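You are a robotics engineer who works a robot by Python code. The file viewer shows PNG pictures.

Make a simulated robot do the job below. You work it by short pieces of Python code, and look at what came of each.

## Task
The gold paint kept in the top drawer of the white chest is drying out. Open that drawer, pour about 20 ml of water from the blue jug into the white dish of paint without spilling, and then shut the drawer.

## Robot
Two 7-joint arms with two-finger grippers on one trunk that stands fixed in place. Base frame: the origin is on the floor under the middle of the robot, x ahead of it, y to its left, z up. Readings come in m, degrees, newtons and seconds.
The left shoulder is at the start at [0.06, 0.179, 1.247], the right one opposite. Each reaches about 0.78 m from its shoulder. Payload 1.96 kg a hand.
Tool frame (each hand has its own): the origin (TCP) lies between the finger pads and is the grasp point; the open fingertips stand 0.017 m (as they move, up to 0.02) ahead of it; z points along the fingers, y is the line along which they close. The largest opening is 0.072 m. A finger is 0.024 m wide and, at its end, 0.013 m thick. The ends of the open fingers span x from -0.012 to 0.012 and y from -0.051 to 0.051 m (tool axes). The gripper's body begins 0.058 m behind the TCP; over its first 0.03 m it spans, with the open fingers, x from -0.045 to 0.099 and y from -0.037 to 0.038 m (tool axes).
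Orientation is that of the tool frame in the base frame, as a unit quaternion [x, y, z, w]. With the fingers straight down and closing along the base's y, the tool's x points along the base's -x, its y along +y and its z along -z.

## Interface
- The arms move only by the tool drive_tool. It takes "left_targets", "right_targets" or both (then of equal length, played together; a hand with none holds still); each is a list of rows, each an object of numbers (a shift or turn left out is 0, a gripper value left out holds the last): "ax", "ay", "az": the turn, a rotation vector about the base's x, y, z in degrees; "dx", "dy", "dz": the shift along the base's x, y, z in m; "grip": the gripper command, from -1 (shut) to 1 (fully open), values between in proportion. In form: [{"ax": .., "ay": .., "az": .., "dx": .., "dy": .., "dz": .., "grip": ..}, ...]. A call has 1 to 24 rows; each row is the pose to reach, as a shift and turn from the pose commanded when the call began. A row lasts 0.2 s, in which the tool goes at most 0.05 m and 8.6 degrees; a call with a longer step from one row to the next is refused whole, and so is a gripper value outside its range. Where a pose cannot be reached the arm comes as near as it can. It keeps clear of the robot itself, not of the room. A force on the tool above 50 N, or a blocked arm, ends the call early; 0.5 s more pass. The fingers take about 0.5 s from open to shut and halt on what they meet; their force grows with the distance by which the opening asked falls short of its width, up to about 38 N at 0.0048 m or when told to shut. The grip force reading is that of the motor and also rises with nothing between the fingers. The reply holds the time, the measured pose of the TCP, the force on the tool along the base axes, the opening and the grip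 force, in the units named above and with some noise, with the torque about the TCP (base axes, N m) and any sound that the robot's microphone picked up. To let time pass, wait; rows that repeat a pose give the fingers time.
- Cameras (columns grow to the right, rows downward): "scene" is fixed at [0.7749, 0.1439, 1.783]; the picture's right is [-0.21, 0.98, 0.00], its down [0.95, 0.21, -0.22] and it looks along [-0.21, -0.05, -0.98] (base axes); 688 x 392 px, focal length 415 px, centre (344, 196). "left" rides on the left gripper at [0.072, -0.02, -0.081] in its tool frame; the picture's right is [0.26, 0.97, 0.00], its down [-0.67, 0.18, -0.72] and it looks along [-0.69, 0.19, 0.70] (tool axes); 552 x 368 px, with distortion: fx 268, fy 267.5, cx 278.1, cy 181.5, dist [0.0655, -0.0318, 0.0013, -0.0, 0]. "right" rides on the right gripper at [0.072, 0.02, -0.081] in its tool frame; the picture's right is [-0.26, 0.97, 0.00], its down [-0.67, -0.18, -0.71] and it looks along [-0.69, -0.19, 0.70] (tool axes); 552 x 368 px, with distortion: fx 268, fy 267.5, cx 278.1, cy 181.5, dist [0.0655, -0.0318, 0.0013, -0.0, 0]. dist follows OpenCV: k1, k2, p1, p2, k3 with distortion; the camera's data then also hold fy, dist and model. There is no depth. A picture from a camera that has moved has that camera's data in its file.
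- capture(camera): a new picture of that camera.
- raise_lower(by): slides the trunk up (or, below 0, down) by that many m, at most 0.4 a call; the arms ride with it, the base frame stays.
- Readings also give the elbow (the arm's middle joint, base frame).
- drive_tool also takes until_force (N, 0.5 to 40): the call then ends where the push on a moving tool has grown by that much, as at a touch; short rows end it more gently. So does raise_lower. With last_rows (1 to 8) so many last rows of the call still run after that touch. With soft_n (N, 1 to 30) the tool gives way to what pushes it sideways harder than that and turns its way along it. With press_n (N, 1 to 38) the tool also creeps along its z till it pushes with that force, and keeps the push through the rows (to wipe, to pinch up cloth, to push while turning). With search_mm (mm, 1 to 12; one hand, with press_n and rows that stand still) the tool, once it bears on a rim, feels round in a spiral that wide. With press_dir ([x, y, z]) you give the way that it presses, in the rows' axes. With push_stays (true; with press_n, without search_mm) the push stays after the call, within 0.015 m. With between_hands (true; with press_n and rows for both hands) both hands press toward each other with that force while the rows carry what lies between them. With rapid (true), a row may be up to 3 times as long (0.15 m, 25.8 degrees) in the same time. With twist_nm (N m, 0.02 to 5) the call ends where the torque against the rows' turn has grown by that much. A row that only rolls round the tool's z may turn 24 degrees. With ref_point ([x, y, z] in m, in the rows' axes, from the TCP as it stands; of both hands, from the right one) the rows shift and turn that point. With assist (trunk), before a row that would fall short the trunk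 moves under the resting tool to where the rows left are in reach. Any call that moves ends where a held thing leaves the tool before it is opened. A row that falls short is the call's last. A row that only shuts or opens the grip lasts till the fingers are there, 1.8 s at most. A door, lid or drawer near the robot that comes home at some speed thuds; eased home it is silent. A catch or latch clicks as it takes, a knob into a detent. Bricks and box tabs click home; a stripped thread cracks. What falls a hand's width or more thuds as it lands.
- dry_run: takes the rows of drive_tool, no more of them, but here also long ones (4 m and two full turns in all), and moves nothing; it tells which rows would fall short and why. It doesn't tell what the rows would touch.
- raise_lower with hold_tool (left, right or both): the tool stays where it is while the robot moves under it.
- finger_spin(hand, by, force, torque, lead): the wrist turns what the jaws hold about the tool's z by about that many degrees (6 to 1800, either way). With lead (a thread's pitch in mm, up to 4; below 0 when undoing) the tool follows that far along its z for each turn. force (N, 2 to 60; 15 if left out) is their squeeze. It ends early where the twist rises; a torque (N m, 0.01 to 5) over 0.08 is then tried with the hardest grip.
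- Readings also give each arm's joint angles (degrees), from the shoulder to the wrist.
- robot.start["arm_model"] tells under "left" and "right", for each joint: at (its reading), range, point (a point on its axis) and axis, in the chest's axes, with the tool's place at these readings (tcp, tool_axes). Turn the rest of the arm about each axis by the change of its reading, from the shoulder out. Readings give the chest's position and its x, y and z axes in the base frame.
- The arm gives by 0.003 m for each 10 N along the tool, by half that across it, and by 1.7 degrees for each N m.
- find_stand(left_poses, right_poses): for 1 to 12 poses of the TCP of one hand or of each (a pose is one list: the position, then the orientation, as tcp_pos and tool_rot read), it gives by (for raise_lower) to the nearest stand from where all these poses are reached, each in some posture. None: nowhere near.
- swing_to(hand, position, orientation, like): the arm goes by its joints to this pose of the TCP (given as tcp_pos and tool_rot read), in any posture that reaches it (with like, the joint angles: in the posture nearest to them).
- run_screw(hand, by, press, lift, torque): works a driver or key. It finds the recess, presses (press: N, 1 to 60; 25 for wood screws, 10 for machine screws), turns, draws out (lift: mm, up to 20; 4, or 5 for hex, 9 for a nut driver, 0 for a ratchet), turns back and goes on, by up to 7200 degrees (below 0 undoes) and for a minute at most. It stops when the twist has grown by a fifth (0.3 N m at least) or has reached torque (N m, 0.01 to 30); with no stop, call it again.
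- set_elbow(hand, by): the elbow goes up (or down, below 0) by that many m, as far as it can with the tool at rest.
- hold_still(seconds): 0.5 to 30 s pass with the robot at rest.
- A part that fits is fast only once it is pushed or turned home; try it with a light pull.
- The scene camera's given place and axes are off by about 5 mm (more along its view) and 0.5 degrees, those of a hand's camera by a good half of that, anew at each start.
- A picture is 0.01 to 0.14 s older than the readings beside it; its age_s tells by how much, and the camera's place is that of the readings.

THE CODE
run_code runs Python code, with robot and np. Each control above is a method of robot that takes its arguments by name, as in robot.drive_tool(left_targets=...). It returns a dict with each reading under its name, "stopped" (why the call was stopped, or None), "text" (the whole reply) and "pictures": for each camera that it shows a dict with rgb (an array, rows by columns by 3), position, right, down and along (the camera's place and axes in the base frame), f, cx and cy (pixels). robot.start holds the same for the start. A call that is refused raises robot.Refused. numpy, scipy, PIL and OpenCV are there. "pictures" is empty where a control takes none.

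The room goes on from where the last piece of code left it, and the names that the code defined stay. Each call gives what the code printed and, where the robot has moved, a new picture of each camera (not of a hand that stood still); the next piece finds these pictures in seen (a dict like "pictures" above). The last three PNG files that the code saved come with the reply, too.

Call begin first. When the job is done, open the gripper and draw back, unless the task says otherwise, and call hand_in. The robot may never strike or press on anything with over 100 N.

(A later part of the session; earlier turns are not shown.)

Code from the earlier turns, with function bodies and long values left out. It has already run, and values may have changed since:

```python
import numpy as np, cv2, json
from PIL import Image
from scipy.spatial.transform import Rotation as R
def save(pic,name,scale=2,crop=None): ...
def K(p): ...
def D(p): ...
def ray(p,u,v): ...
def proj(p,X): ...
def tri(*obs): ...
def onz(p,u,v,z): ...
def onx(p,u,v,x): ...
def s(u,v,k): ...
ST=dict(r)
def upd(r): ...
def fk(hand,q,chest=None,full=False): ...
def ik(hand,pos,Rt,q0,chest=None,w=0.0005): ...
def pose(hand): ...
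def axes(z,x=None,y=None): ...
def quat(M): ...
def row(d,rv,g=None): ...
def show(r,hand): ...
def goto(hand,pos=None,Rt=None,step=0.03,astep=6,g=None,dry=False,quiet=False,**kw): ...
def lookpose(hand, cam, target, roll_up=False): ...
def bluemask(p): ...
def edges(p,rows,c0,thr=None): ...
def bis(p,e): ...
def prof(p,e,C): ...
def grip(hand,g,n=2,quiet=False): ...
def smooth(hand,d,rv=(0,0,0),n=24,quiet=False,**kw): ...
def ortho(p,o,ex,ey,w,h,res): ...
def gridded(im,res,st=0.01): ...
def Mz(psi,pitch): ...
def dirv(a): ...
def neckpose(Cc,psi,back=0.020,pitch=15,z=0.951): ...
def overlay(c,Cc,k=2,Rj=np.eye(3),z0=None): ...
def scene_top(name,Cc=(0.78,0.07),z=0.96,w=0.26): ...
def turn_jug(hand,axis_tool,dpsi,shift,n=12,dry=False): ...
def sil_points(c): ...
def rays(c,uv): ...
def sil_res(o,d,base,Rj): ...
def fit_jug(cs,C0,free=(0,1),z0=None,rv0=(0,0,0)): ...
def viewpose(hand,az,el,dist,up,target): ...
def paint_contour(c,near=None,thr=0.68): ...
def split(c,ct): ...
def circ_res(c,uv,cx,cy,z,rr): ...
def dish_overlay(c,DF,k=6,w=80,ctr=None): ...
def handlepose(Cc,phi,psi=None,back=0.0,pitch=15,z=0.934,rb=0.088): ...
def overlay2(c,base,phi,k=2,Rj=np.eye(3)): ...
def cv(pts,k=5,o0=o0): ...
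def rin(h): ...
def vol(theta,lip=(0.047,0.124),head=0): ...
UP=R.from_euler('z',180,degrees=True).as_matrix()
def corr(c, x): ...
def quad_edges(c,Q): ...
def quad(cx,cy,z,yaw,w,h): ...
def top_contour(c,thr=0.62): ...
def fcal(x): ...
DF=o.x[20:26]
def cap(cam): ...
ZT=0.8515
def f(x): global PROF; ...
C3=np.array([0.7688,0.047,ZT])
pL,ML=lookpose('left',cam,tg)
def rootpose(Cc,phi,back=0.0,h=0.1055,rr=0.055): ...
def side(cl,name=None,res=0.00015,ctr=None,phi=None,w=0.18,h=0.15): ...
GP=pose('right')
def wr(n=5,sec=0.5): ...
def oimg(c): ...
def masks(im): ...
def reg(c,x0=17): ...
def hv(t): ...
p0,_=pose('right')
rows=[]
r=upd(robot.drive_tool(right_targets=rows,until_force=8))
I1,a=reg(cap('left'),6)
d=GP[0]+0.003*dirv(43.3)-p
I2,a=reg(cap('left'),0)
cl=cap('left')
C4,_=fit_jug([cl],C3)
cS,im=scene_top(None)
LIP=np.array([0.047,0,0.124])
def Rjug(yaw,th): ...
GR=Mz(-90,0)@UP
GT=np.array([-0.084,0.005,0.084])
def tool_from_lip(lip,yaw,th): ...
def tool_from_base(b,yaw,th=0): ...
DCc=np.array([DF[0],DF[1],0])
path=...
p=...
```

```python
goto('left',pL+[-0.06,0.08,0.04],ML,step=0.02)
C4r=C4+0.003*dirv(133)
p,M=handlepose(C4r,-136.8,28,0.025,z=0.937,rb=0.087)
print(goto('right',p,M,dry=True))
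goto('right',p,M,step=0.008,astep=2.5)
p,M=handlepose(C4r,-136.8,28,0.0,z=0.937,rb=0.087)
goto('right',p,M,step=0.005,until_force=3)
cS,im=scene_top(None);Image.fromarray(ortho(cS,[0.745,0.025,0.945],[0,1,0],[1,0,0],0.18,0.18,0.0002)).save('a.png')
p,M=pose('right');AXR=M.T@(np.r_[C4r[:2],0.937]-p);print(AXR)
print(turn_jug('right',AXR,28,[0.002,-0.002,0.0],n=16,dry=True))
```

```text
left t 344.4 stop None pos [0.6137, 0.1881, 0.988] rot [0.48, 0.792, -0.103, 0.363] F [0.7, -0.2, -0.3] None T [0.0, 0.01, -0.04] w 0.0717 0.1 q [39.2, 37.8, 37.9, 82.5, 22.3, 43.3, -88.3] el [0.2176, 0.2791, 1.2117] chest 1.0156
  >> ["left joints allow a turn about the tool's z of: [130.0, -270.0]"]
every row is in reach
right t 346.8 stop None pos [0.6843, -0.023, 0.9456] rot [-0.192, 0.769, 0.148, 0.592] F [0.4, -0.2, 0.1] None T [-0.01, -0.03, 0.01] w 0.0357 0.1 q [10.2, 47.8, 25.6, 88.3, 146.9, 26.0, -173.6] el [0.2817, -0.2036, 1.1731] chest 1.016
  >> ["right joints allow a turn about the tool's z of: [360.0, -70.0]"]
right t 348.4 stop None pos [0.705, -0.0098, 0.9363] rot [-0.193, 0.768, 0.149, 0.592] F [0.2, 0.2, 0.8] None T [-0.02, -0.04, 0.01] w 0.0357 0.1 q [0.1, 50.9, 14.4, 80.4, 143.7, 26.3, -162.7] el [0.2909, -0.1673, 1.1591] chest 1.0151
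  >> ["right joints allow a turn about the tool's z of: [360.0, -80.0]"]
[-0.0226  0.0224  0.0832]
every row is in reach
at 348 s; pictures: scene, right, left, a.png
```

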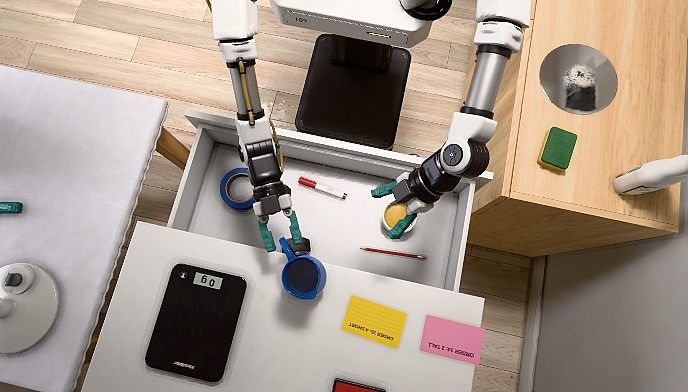

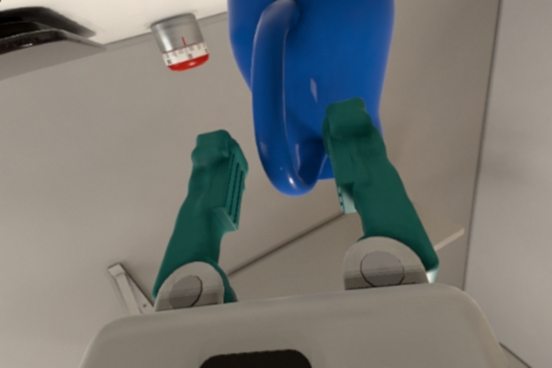

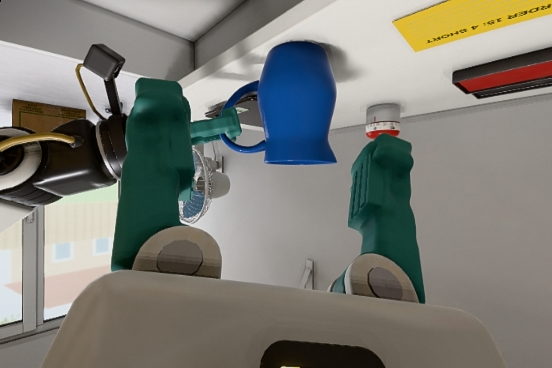

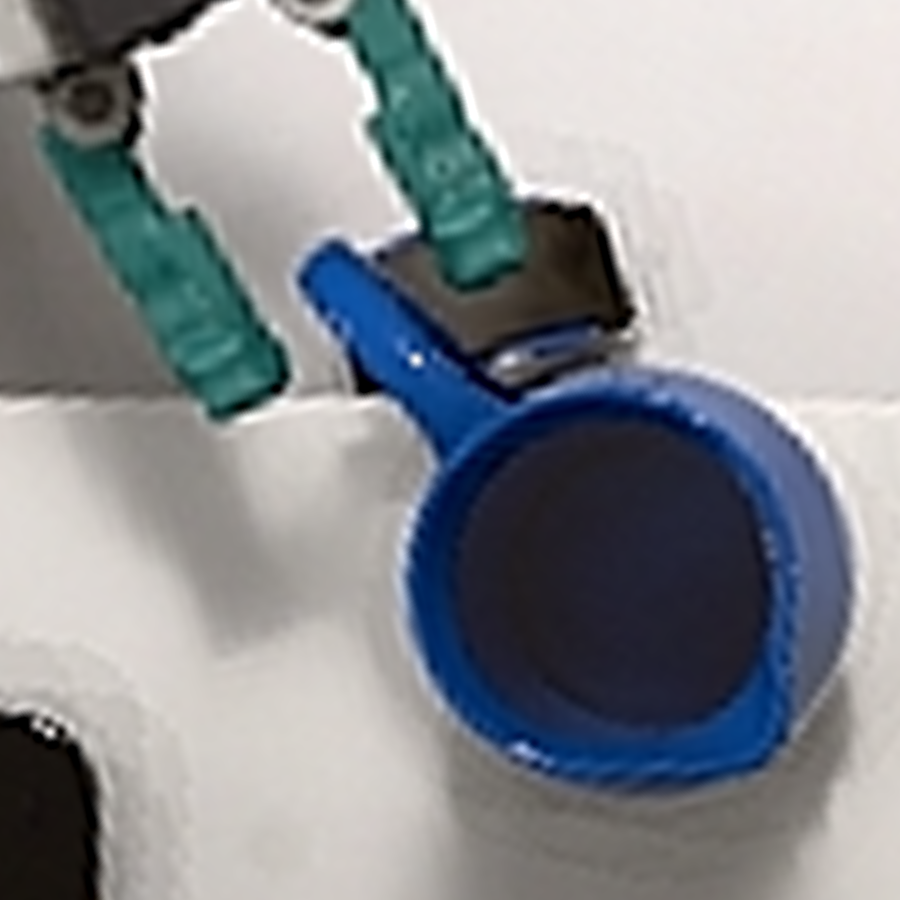

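```python
grip('right',-0.5,2);grip('right',-1,3)
turn_jug('right',AXR,28,[0.002,-0.002,0.0],n=20)
grip('right',-0.7,2);grip('right',0.0,3)
r=upd(robot.hold_still(seconds=1))
cl=cap('left');C5,_=fit_jug([cl],C4)
cS,im=scene_top(None);Image.fromarray(ortho(cS,[0.76,0.025,0.945],[0,1,0],[1,0,0],0.2,0.18,0.0002)).save('a.png')
```

```text
right t 349.4 stop None pos [0.7045, -0.0096, 0.9362] rot [-0.193, 0.769, 0.149, 0.591] F [-0.5, -0.5, 0.1] [-0.1, 0.04, 0.08] T [-0.01, -0.01, -0.02] w 0.0176 0.1 q [0.1, 50.8, 14.4, 80.5, 143.8, 26.2, -162.8] el [0.2884, -0.1706, 1.1612] chest 1.0152
  >> ["right joints allow a turn about the tool's z of: [360.0, -80.0]"]
right t 350.6 stop None pos [0.7054, -0.0091, 0.937] rot [-0.194, 0.769, 0.146, 0.59] F [0.0, 0.0, -0.2] [0.17, -0.08, 0.09] T [-0.12, -0.07, -0.01] w 0.0063 38.2 q [-0.1, 50.8, 14.3, 80.4, 143.8, 26.1, -163.0] el [0.2884, -0.1706, 1.1612] chest 1.0151
  >> ["right joints allow a turn about the tool's z of: [360.0, -80.0]"]
right t 355.3 stop None pos [0.7447, -0.0343, 0.9373] rot [-0.372, 0.701, 0.285, 0.537] F [-0.7, -0.8, 0.5] [-0.74, -0.64, 0.15] T [-0.1, -0.08, 0.02] w 0.0058 37.0 q [2.5, 76.6, 6.8, 30.0, 76.4, 52.6, -99.5] el [0.3304, -0.1882, 1.0446] chest 1.0153
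  >> ["right joints allow a turn about the tool's z of: [270.0, -70.0]"]
right t 356.5 stop None pos [0.745, -0.0344, 0.9372] rot [-0.372, 0.702, 0.285, 0.537] F [0.1, 0.0, 0.0] [-0.33, 0.02, -0.28] T [0.03, 0.02, 0.02] w 0.0106 0.1 q [2.5, 76.9, 6.7, 29.4, 76.3, 52.7, -99.1] el [0.3358, -0.1857, 1.0452] chest 1.0154
  >> ["right joints allow a turn about the tool's z of: [270.0, -70.0]"]
right t 357.7 stop None pos [0.7443, -0.0346, 0.937] rot [-0.372, 0.702, 0.284, 0.536] F [0.7, 0.4, 0.1] [-0.15, -0.02, -0.18] T [-0.05, -0.04, -0.02] w 0.0359 0.1 q [2.6, 76.5, 6.8, 30.2, 76.4, 52.7, -99.5] el [0.3286, -0.1867, 1.0466] chest 1.0154
  >> ["right joints allow a turn about the tool's z of: [270.0, -70.0]"]
fit [0.7749 0.0448 0.8515] rv [0. 0. 0.] n 196 med 0.43975469842161347
at 359 s; pictures: scene, right, a.png
```

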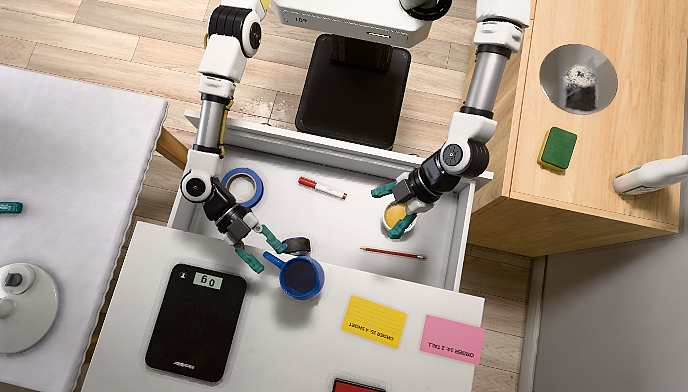

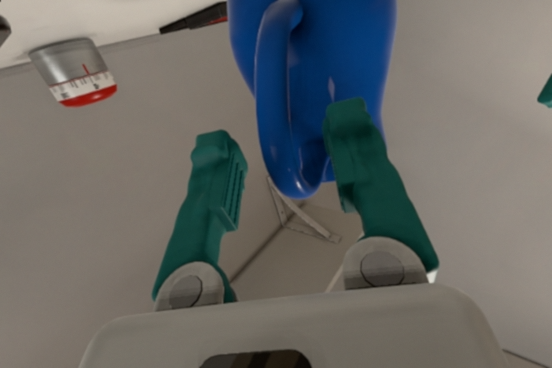

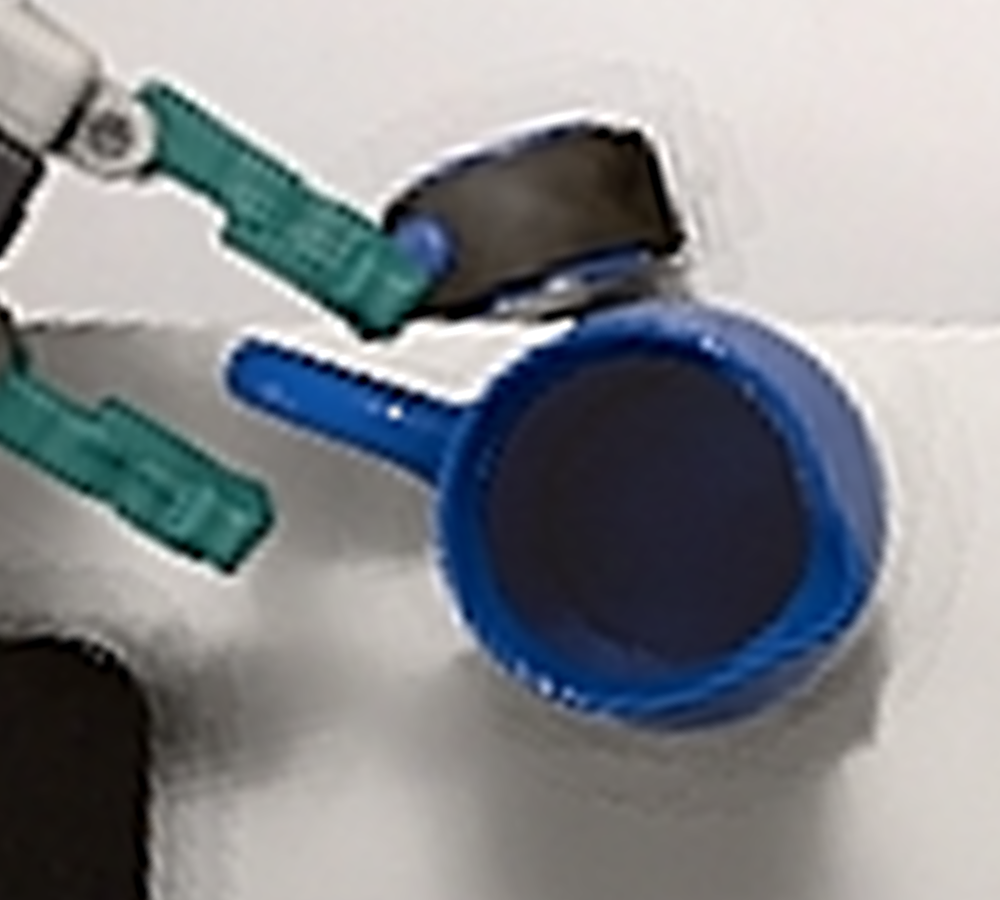

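```python
BAR=np.array([0.7455,-0.033,0]);YAW=70.0
goto('left',[0.56,0.30,1.03],Mz(-35,48),step=0.025)
smooth('right',-0.07*dirv(56)+[0,0,0.01],n=12)
goto('right',[0.58,-0.12,1.04],Mz(20,15),step=0.025,astep=5)
Ms=Rjug(YAW,0)@GR
pp=np.array([0.60,-0.06,1.04])
q,e1,e2=ik('right',pp,Mz(-10,0)@UP,[30,70,70,100,10,-70,100]);print(q,e1,e2,fk('right',q,full=True)[2][3])
assert e1<1e-4
r=upd(robot.swing_to(hand='right',position=[float(a) for a in pp],orientation=quat(Mz(-10,0)@UP),like=[float(a) for a in q]));show(r,'right')
```

```text
left t 360.3 stop None pos [0.5594, 0.2985, 1.0325] rot [0.281, 0.89, -0.108, 0.343] F [0.4, -0.5, -0.1] None T [0.02, -0.01, -0.02] w 0.0717 0.0 q [51.6, 24.9, 33.0, 89.0, 29.2, 49.8, -74.2] el [0.1605, 0.2756, 1.2478] chest 1.0154
  >> ["left joints allow a turn about the tool's z of: [140.0, -250.0]"]
right t 363.0 stop None pos [0.7053, -0.0936, 0.947] rot [-0.372, 0.703, 0.284, 0.536] F [0.6, -0.2, -0.9] None T [0.02, 0.02, 0.0] w 0.0359 0.0 q [21.8, 64.7, 30.3, 57.2, 62.0, 47.5, -110.6] el [0.3047, -0.2598, 1.1056] chest 1.016
  >> ["right joints allow a turn about the tool's z of: [280.0, -100.0]"]
right t 365.2 stop None pos [0.5828, -0.1191, 1.042] rot [-0.142, 0.781, 0.108, 0.599] F [0.4, 0.1, -0.9] None T [0.0, 0.01, -0.01] w 0.0359 0.0 q [37.1, 15.8, 39.6, 118.8, 143.9, 27.0, -162.2] el [0.1523, -0.2242, 1.2665] chest 1.0159
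  >> ["right joints allow a turn about the tool's z of: [360.0, -10.0]"]
[ 37.1179  67.6846  81.3423 111.9995  15.6715 -80.9685 105.8755] 1.6559422048496397e-07 1.8470826304617582e-05 [ 0.2829 -0.3038  1.1141]
right t 369.5 stop None pos [0.5984, -0.0594, 1.0397] rot [0.706, -0.059, 0.704, 0.061] F [-0.4, -0.2, 0.9] None T [0.01, -0.02, -0.02] w 0.0359 0.1 q [37.7, 68.0, 82.2, 112.4, 15.6, -81.0, 105.1] el [0.2781, -0.3087, 1.1117] chest 1.0164
at 370 s; pictures: scene, right, left
```

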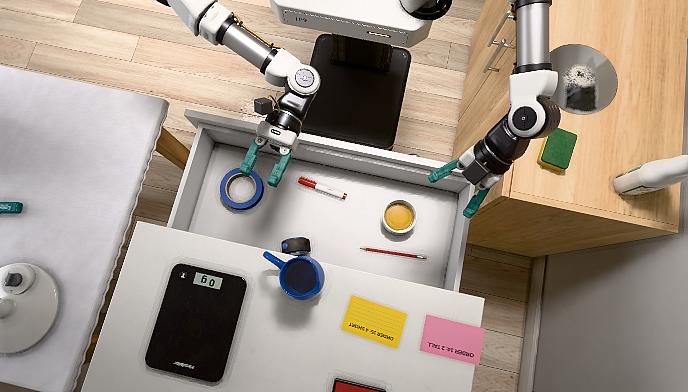

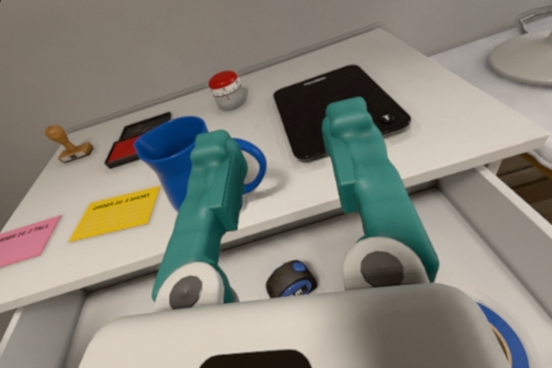

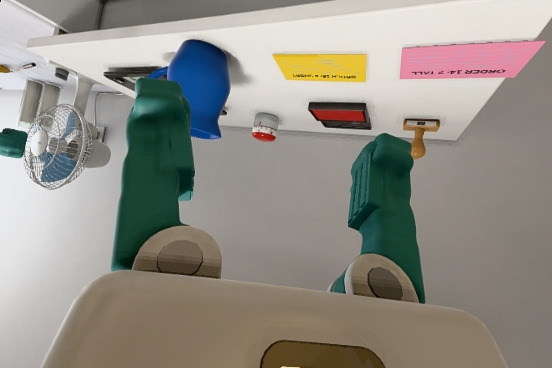

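```python
PG=BAR+0.0025*dirv(70)-0.005*dirv(-20)+[0,0,ZT+0.084]
print(goto('right',PG-0.05*dirv(-20),Ms,dry=True))
goto('right',PG-0.07*dirv(-20)+[0,0,0.01],Ms,step=0.02,g=-0.2)
goto('right',PG-0.035*dirv(-20),Ms,step=0.01)
tg=C5+0.04*dirv(-110)+[0,0,0.09]
cam=tg+0.26*dirv(125)+[0,0,0.03]
pL,ML=lookpose('left',cam,tg+[0,0,0.02])
print(pL,goto('left',pL,ML,dry=True))
goto('left',pL,ML,step=0.02,astep=4)
r=upd(robot.hold_still(seconds=0.5))
cl=cap('left');cr=cap('right')
Image.fromarray(overlay2(cr,C5,-110)).save('a.png')
cS,im=scene_top(None);Image.fromarray(ortho(cS,[0.74,0.0,0.945],[0,1,0],[1,0,0],0.2,0.18,0.0002)).save('b.png')
save(cl,'c.png',4,(130,20,430,240))
```

```text
every row is in reach
right t 372.1 stop None pos [0.6762, -0.0061, 0.9453] rot [0.694, -0.123, 0.698, 0.123] F [-0.8, -0.4, 0.1] None T [0.01, -0.01, -0.04] w 0.0289 0.1 q [10.1, 83.2, 69.6, 76.1, 9.6, -83.4, 108.2] el [0.3328, -0.195, 1.0359] chest 1.0154
  >> ["right joints allow a turn about the tool's z of: [90.0, -310.0]"]
right t 373.4 stop None pos [0.709, -0.0168, 0.9355] rot [0.695, -0.124, 0.697, 0.124] F [0.0, 0.1, 0.8] None T [-0.02, 0.01, 0.0] w 0.0289 0.0 q [7.5, 85.5, 68.4, 66.0, 8.6, -76.4, 108.4] el [0.3327, -0.1807, 1.0244] chest 1.0154
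  >> ["right joints allow a turn about the tool's z of: [90.0, -310.0]"]
[0.6751 0.1304 0.9616] every row is in reach
left t 376.0 stop None pos [0.6718, 0.1307, 0.9618] rot [0.537, 0.764, -0.124, 0.336] F [0.3, 0.9, -0.4] None T [-0.03, 0.02, -0.03] w 0.0717 0.0 q [21.9, 54.6, 33.2, 55.9, 12.2, 52.9, -82.3] el [0.2869, 0.2506, 1.1475] chest 1.0155
  >> ["left joints allow a turn about the tool's z of: [100.0, -260.0]"]
at 376 s; pictures: scene, right, left, a.png, b.png, c.png
```

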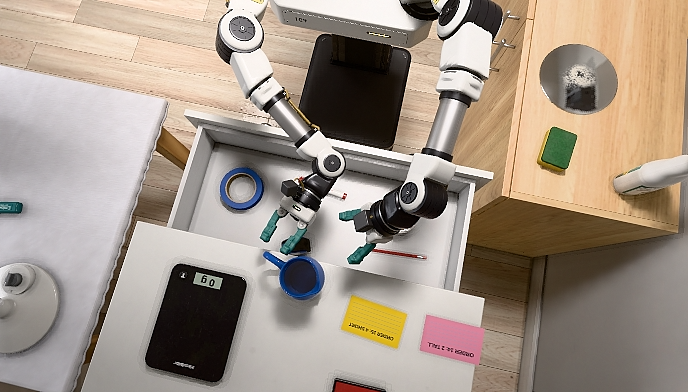

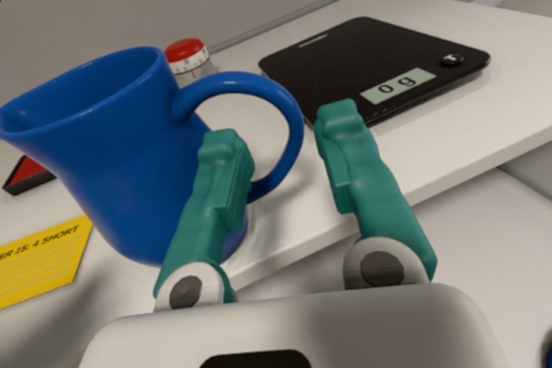

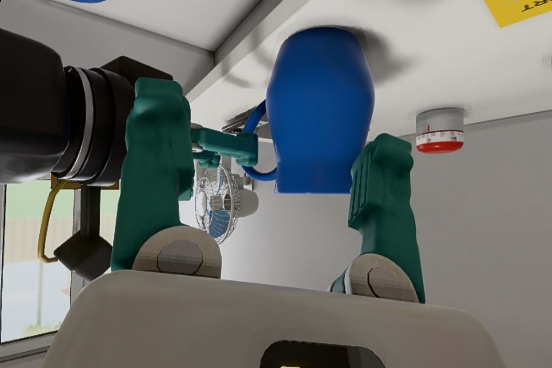

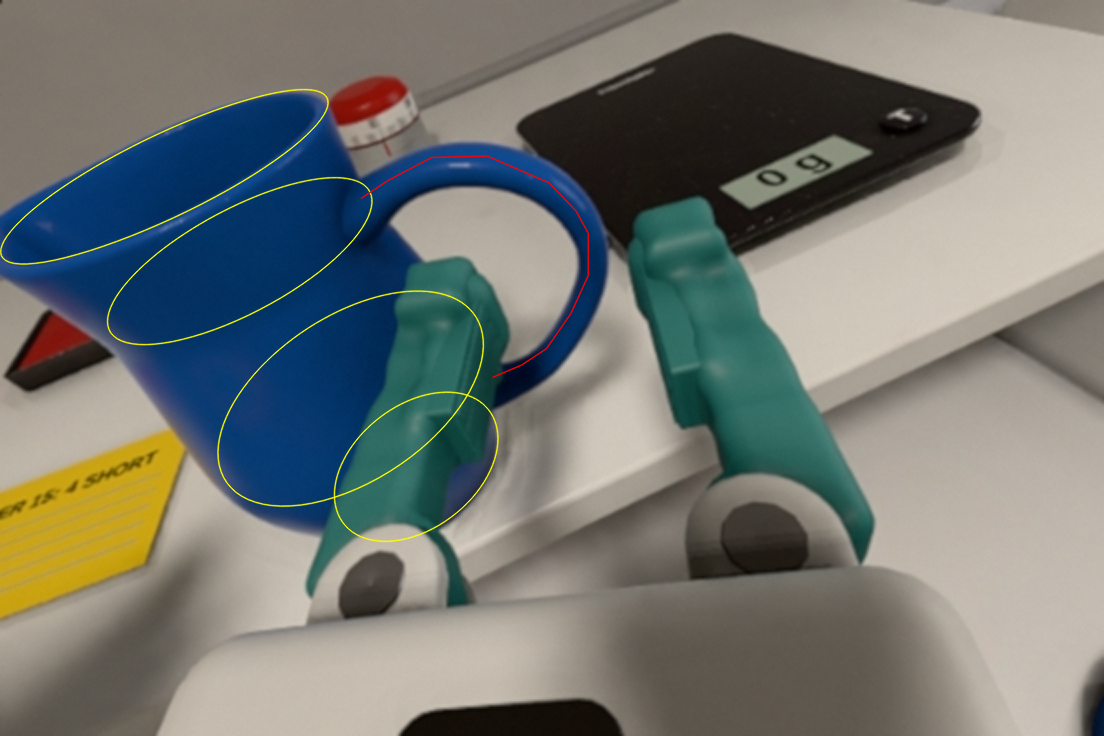

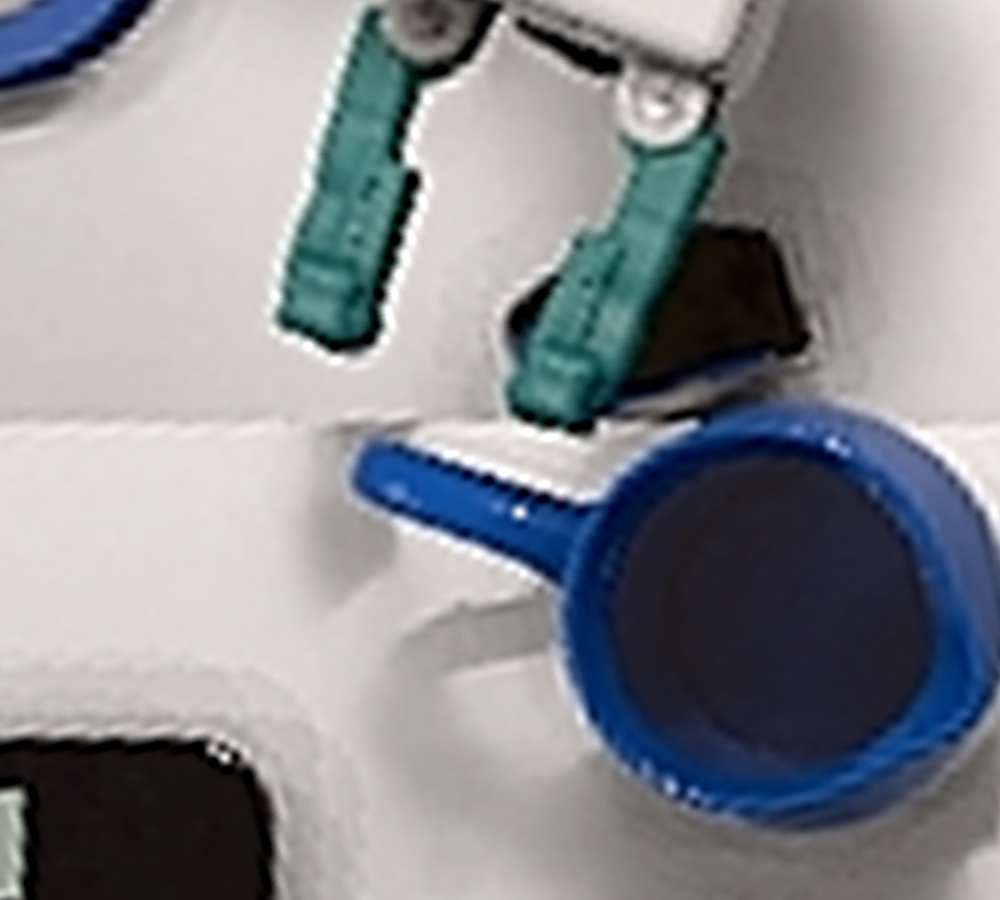

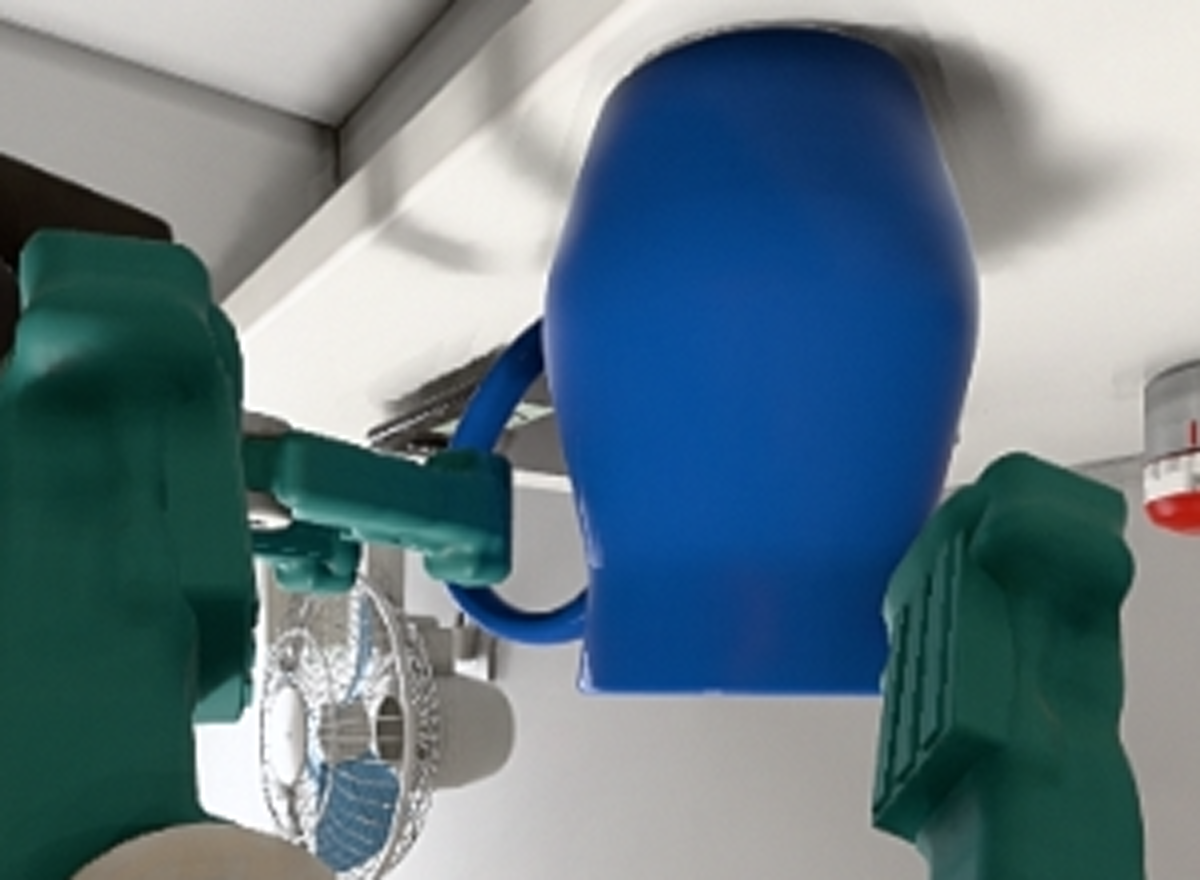

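```python
PG=C5+0.084*dirv(-110)-0.005*dirv(-20)+[0,0,0.084];print(PG)
goto('right',PG-0.028*dirv(-20),Ms,step=0.004)
goto('right',PG,Ms,step=0.004,until_force=2.5)
r=upd(robot.hold_still(seconds=8));show(r,'right')
cr=cap('right');p,M=pose('right')
Image.fromarray(gridded(ortho(cr,p+0.005*M[:,2],M[:,1],-M[:,0],0.14,0.12,0.00015),0.00015)).save('a.png')
cS,im=scene_top(None);Image.fromarray(ortho(cS,[0.74,0.0,0.945],[0,1,0],[1,0,0],0.2,0.18,0.0002)).save('b.png')
print(M.T@(C5+0.088*dirv(-110)+[0,0,0.081]-p))
```

```text
[ 0.7414 -0.0324  0.9355]
right t 377.5 stop None pos [0.7158, -0.022, 0.936] rot [0.698, -0.123, 0.694, 0.125] F [0.0, 0.1, -0.5] None T [0.01, 0.04, -0.02] w 0.0289 0.1 q [7.5, 85.6, 68.4, 64.5, 9.0, -74.8, 107.8] el [0.333, -0.1834, 1.0237] chest 1.0155
  >> ["right joints allow a turn about the tool's z of: [90.0, -310.0]"]
right t 380.0 stop None pos [0.7432, -0.0305, 0.9348] rot [0.697, -0.125, 0.696, 0.12] F [0.3, -0.8, 0.1] None T [0.0, -0.02, 0.0] w 0.0289 0.0 q [4.3, 87.5, 68.1, 53.9, 8.7, -68.0, 107.8] el [0.3319, -0.1657, 1.0175] chest 1.0155
  >> ["right joints allow a turn about the tool's z of: [90.0, -300.0]"]
right t 388.0 stop None pos [0.7433, -0.0305, 0.9348] rot [0.697, -0.126, 0.696, 0.121] F [0.8, 0.4, 0.2] [0.03, -0.05, 0.14] T [0.0, 0.02, 0.01] w 0.0289 0.0 q [4.3, 87.5, 68.1, 53.9, 8.7, -68.0, 107.8] el [0.3319, -0.1657, 1.0175] chest 1.0155
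[-0.0022  0.0064  0.0039]
at 388 s; pictures: scene, right, a.png, b.png
```

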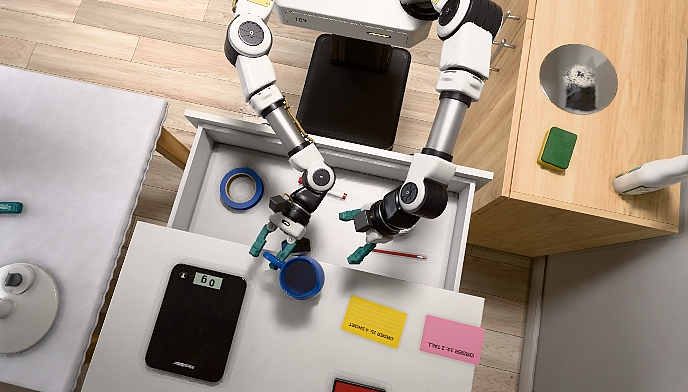

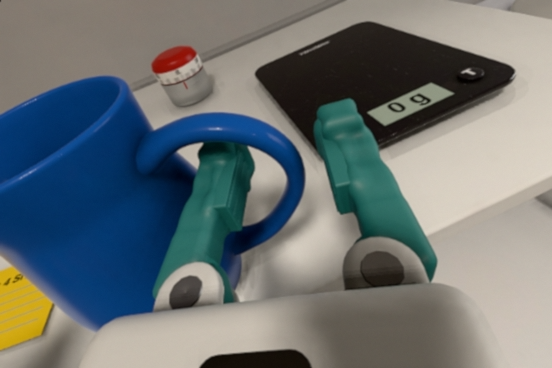

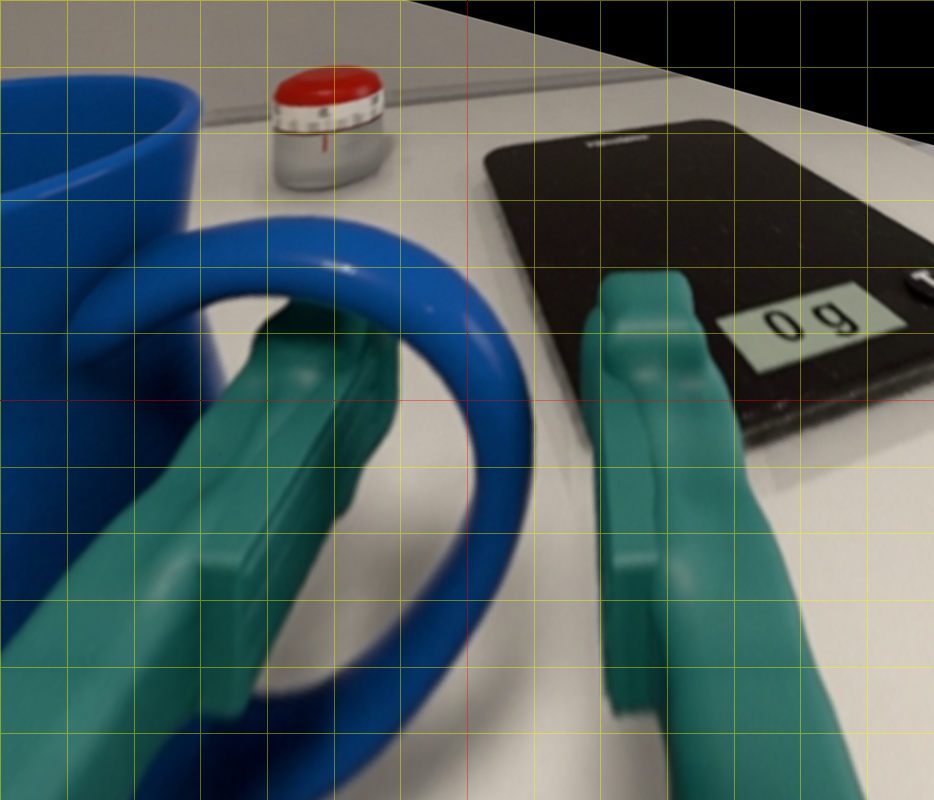

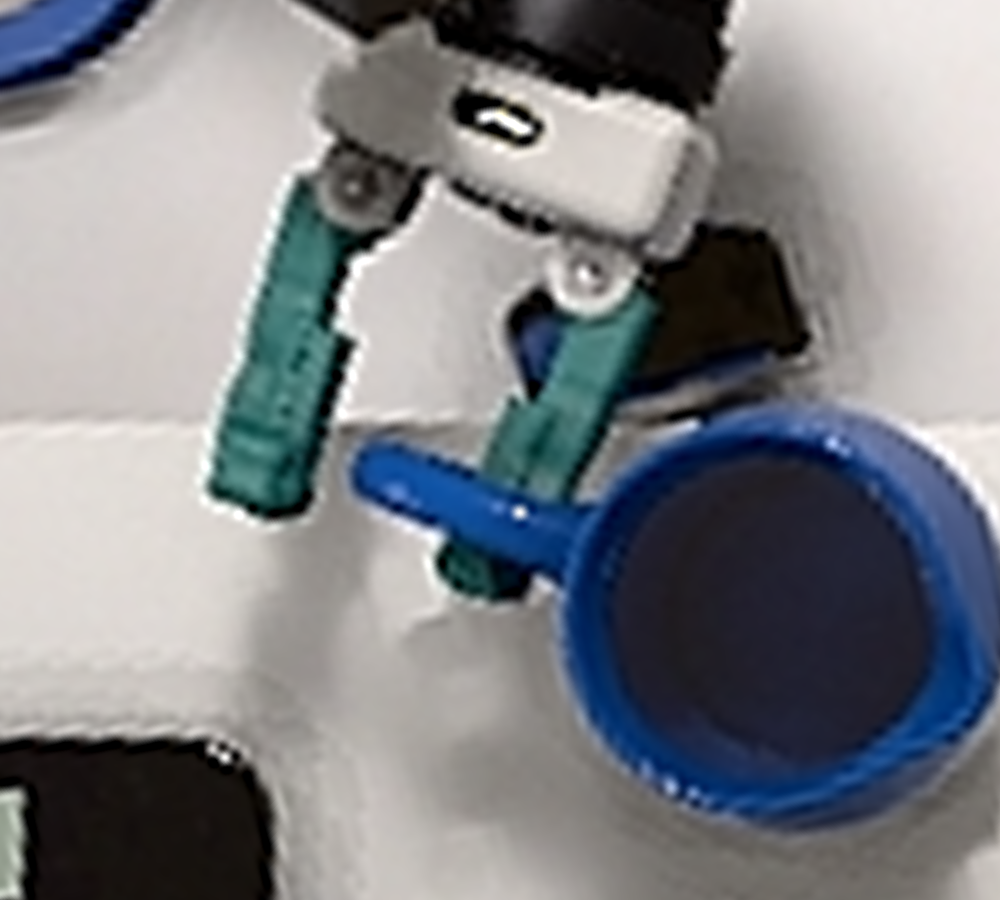

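```python
F_empty=r['right_mean force']
smooth('right',0.0012*dirv(-20),n=3,quiet=True)
grip('right',-0.45,2);grip('right',-1,4)
wr(3)
GP=pose('right');GQ=ST['right_joint angles'];GCH=ST['chest position'][2]
def handle_view(cr=None):
    cr=cap('right') if cr is None else cr;p,M=pose('right')
    return ortho(cr,p+0.005*M[:,2]-0.02*M[:,1],M[:,1],-M[:,0],0.13,0.12,0.0002)
h0=handle_view();cl0=cap('left');b0_,R0_=fit_jug([cl0],C5,(0,1,2,3,4))
for k in range(3):
    smooth('right',[0,0,0.003],n=6,quiet=True);wr(3)
h1=handle_view();cl1=cap('left');b1_,R1_=fit_jug([cl1],C5,(0,1,2,3,4))
Image.fromarray(np.hstack([h0,h1])).save('a.png')
Image.fromarray(np.hstack([cv2.resize(np.ascontiguousarray(c['rgb'][10:220,180:400]),None,fx=3.3,fy=3.3,interpolation=cv2.INTER_CUBIC) for c in(cl0,cl1)])).save('b.png')
```

```text
right t 390.0 stop None pos [0.7452, -0.0334, 0.9374] rot [0.697, -0.125, 0.695, 0.121] F [1.0, 0.7, -0.5] [0.05, -0.36, -0.42] T [0.03, 0.0, -0.01] w 0.0202 0.1 q [4.3, 87.4, 68.1, 53.5, 8.8, -67.6, 107.6] el [0.3324, -0.1687, 1.0137] chest 1.0155
  >> ["right joints allow a turn about the tool's z of: [90.0, -300.0]"]
right t 392.4 stop None pos [0.7448, -0.0336, 0.9369] rot [0.698, -0.121, 0.694, 0.126] F [0.1, 0.2, 1.0] [-0.03, 0.01, -0.01] T [-0.44, 0.14, -0.04] w 0.0039 35.4 q [4.5, 87.2, 67.9, 54.1, 9.0, -67.9, 106.9] el [0.3334, -0.1672, 1.015] chest 1.0147
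  >> ["right joints allow a turn about the tool's z of: [90.0, -300.0]"]
t 393.9 pos [ 0.7433 -0.0325  0.9356] F [ 0.0233  0.0267 -0.0567] Ttool [-0.0058  0.0098 -0.4437] Ftool [-0.0562 -0.0337  0.013 ] w 0.0039 36.0
fit [0.7735 0.0519 0.8569] rv [ 0.7725 -2.8518  0.    ] n 232 med 0.32757159625222687
t 396.7 pos [ 0.7427 -0.0343  0.9374] F [ 0.2333  0.0067 -5.29  ] Ttool [-0.0188  0.0249 -0.4558] Ftool [-5.2882 -0.1286  0.2397] w 0.0034 35.7
t 399.5 pos [ 0.742  -0.033   0.9405] F [-0.0267 -0.0167 -5.3333] Ttool [-0.0119 -0.0015 -0.4513] Ftool [-5.3334 -0.0176  0.0038] w 0.0034 35.6
t 402.5 pos [ 0.7433 -0.0329  0.9434] F [-0.0367 -0.14   -5.5267] Ttool [ 0.0012  0.026  -0.4453] Ftool [-5.5275  0.1     0.038 ] w 0.0034 35.3
fit [0.7733 0.0525 0.8654] rv [ 0.0926 -4.5116  0.    ] n 223 med 0.30644557013319307
at 403 s; pictures: scene, right, a.png, b.png
```

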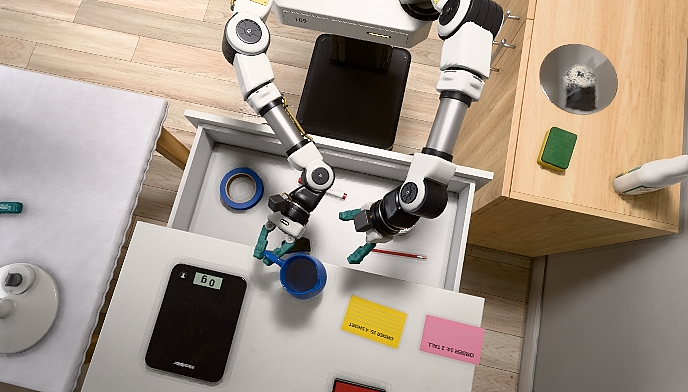

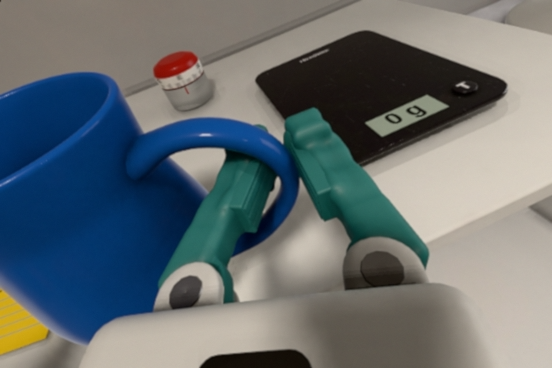

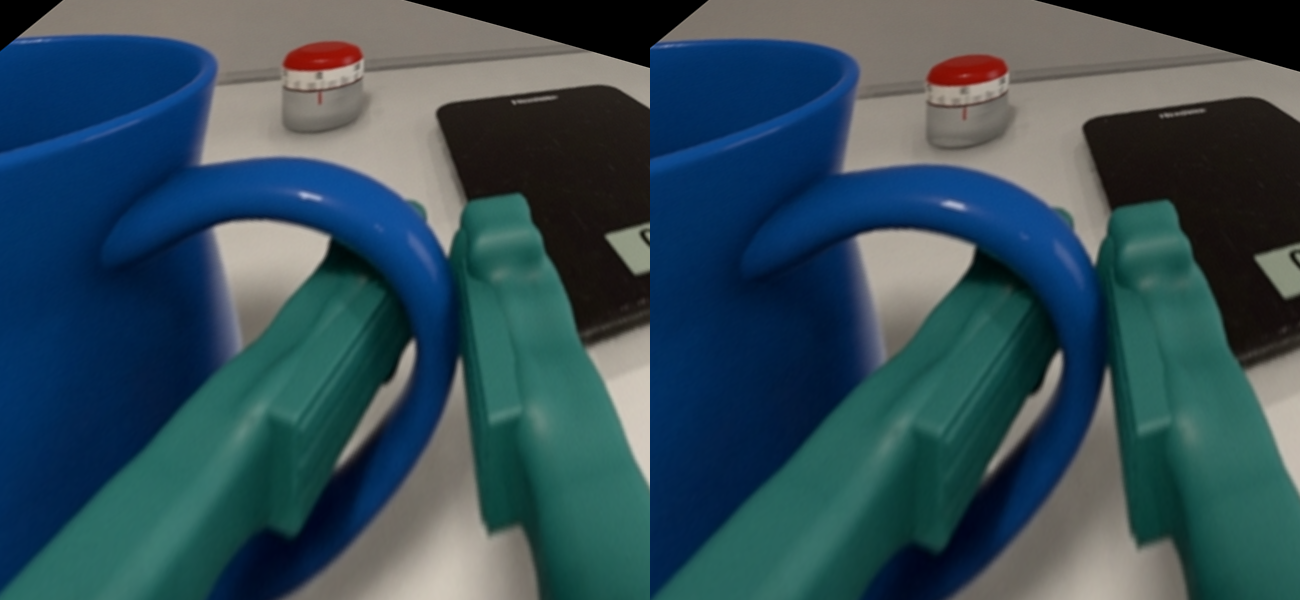

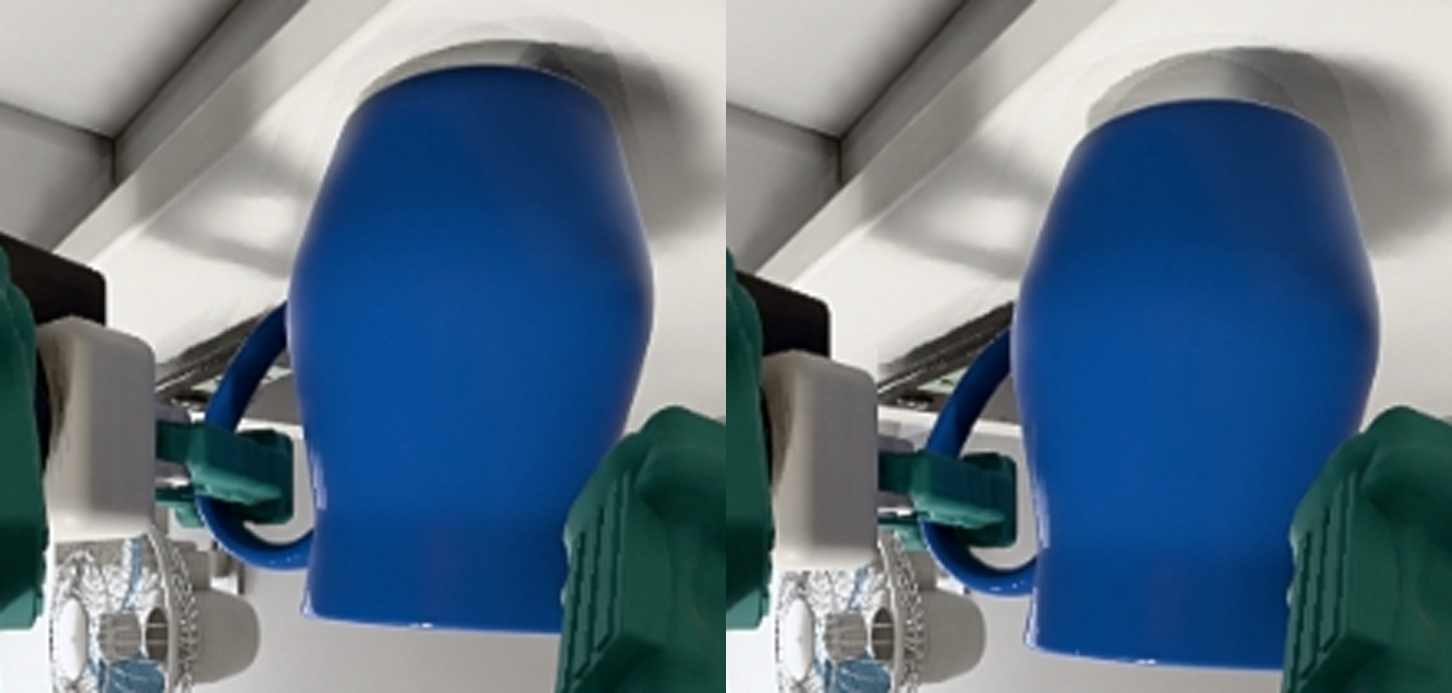

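```python
crA=cap('right')
r=upd(robot.hold_still(seconds=30));show(r,'right');W_before=r['right_mean force']
crB=cap('right');clB=cap('left');cS=robot.capture(camera='scene')['pictures']['scene']
def flow(cA,cB,boxes):
    out=[]
    for (u0,v0,u1,v1) in boxes:
        a=cv2.cvtColor(np.ascontiguousarray(cA['rgb']),cv2.COLOR_RGB2GRAY).astype(np.float32);b=cv2.cvtColor(np.ascontiguousarray(cB['rgb']),cv2.COLOR_RGB2GRAY).astype(np.float32)
        m=np.zeros(a.shape,np.uint8);m[v0:v1,u0:u1]=1
        Wp=np.array([[1,0,u0],[0,1,v0]],np.float32)
        try:
            cc,Wp=cv2.findTransformECC(a[v0:v1,u0:u1],b,Wp,cv2.MOTION_TRANSLATION,(3,100,1e-5),None,3);out.append((round(float(Wp[0,2]-u0),2),round(float(Wp[1,2]-v0),2),round(cc,3)))
        except cv2.error: out.append(None)
    return out
print(flow(crA,crB,[(80,65,135,125),(120,115,240,160)]))
print(fit_jug([clB,crB],C5,(0,1,2,3,4),z0=0.864))
Image.fromarray(ortho(cS,[0.75,0.015,0.965],[0,1,0],[1,0,0],0.2,0.18,0.0002)).save('a.png')
save(crB,'b.png',4,(100,70,380,280))
```

```text
right t 432.5 stop None pos [0.7433, -0.0329, 0.9434] rot [0.699, -0.12, 0.694, 0.126] F [0.2, -0.3, -5.3] [0.01, -0.04, -5.27] T [-0.43, 0.15, 0.0] w 0.0034 35.1 q [5.0, 86.3, 68.3, 55.2, 9.6, -68.3, 106.2] el [0.3333, -0.17, 1.0206] chest 1.0147
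[(0.28, -0.29, 0.999), (0.19, 0.48, 0.999)]
fit [0.7742 0.0537 0.8642] rv [ 3.6964 -3.6344  0.    ] n 577 med 1.0416161619896531
(array([0.7742, 0.0537, 0.8642]), array([[ 0.998 , -0.002 , -0.0633],
       [-0.002 ,  0.9979, -0.0644],
       [ 0.0633,  0.0644,  0.9959]]))
at 433 s; pictures: scene, a.png, b.png
```

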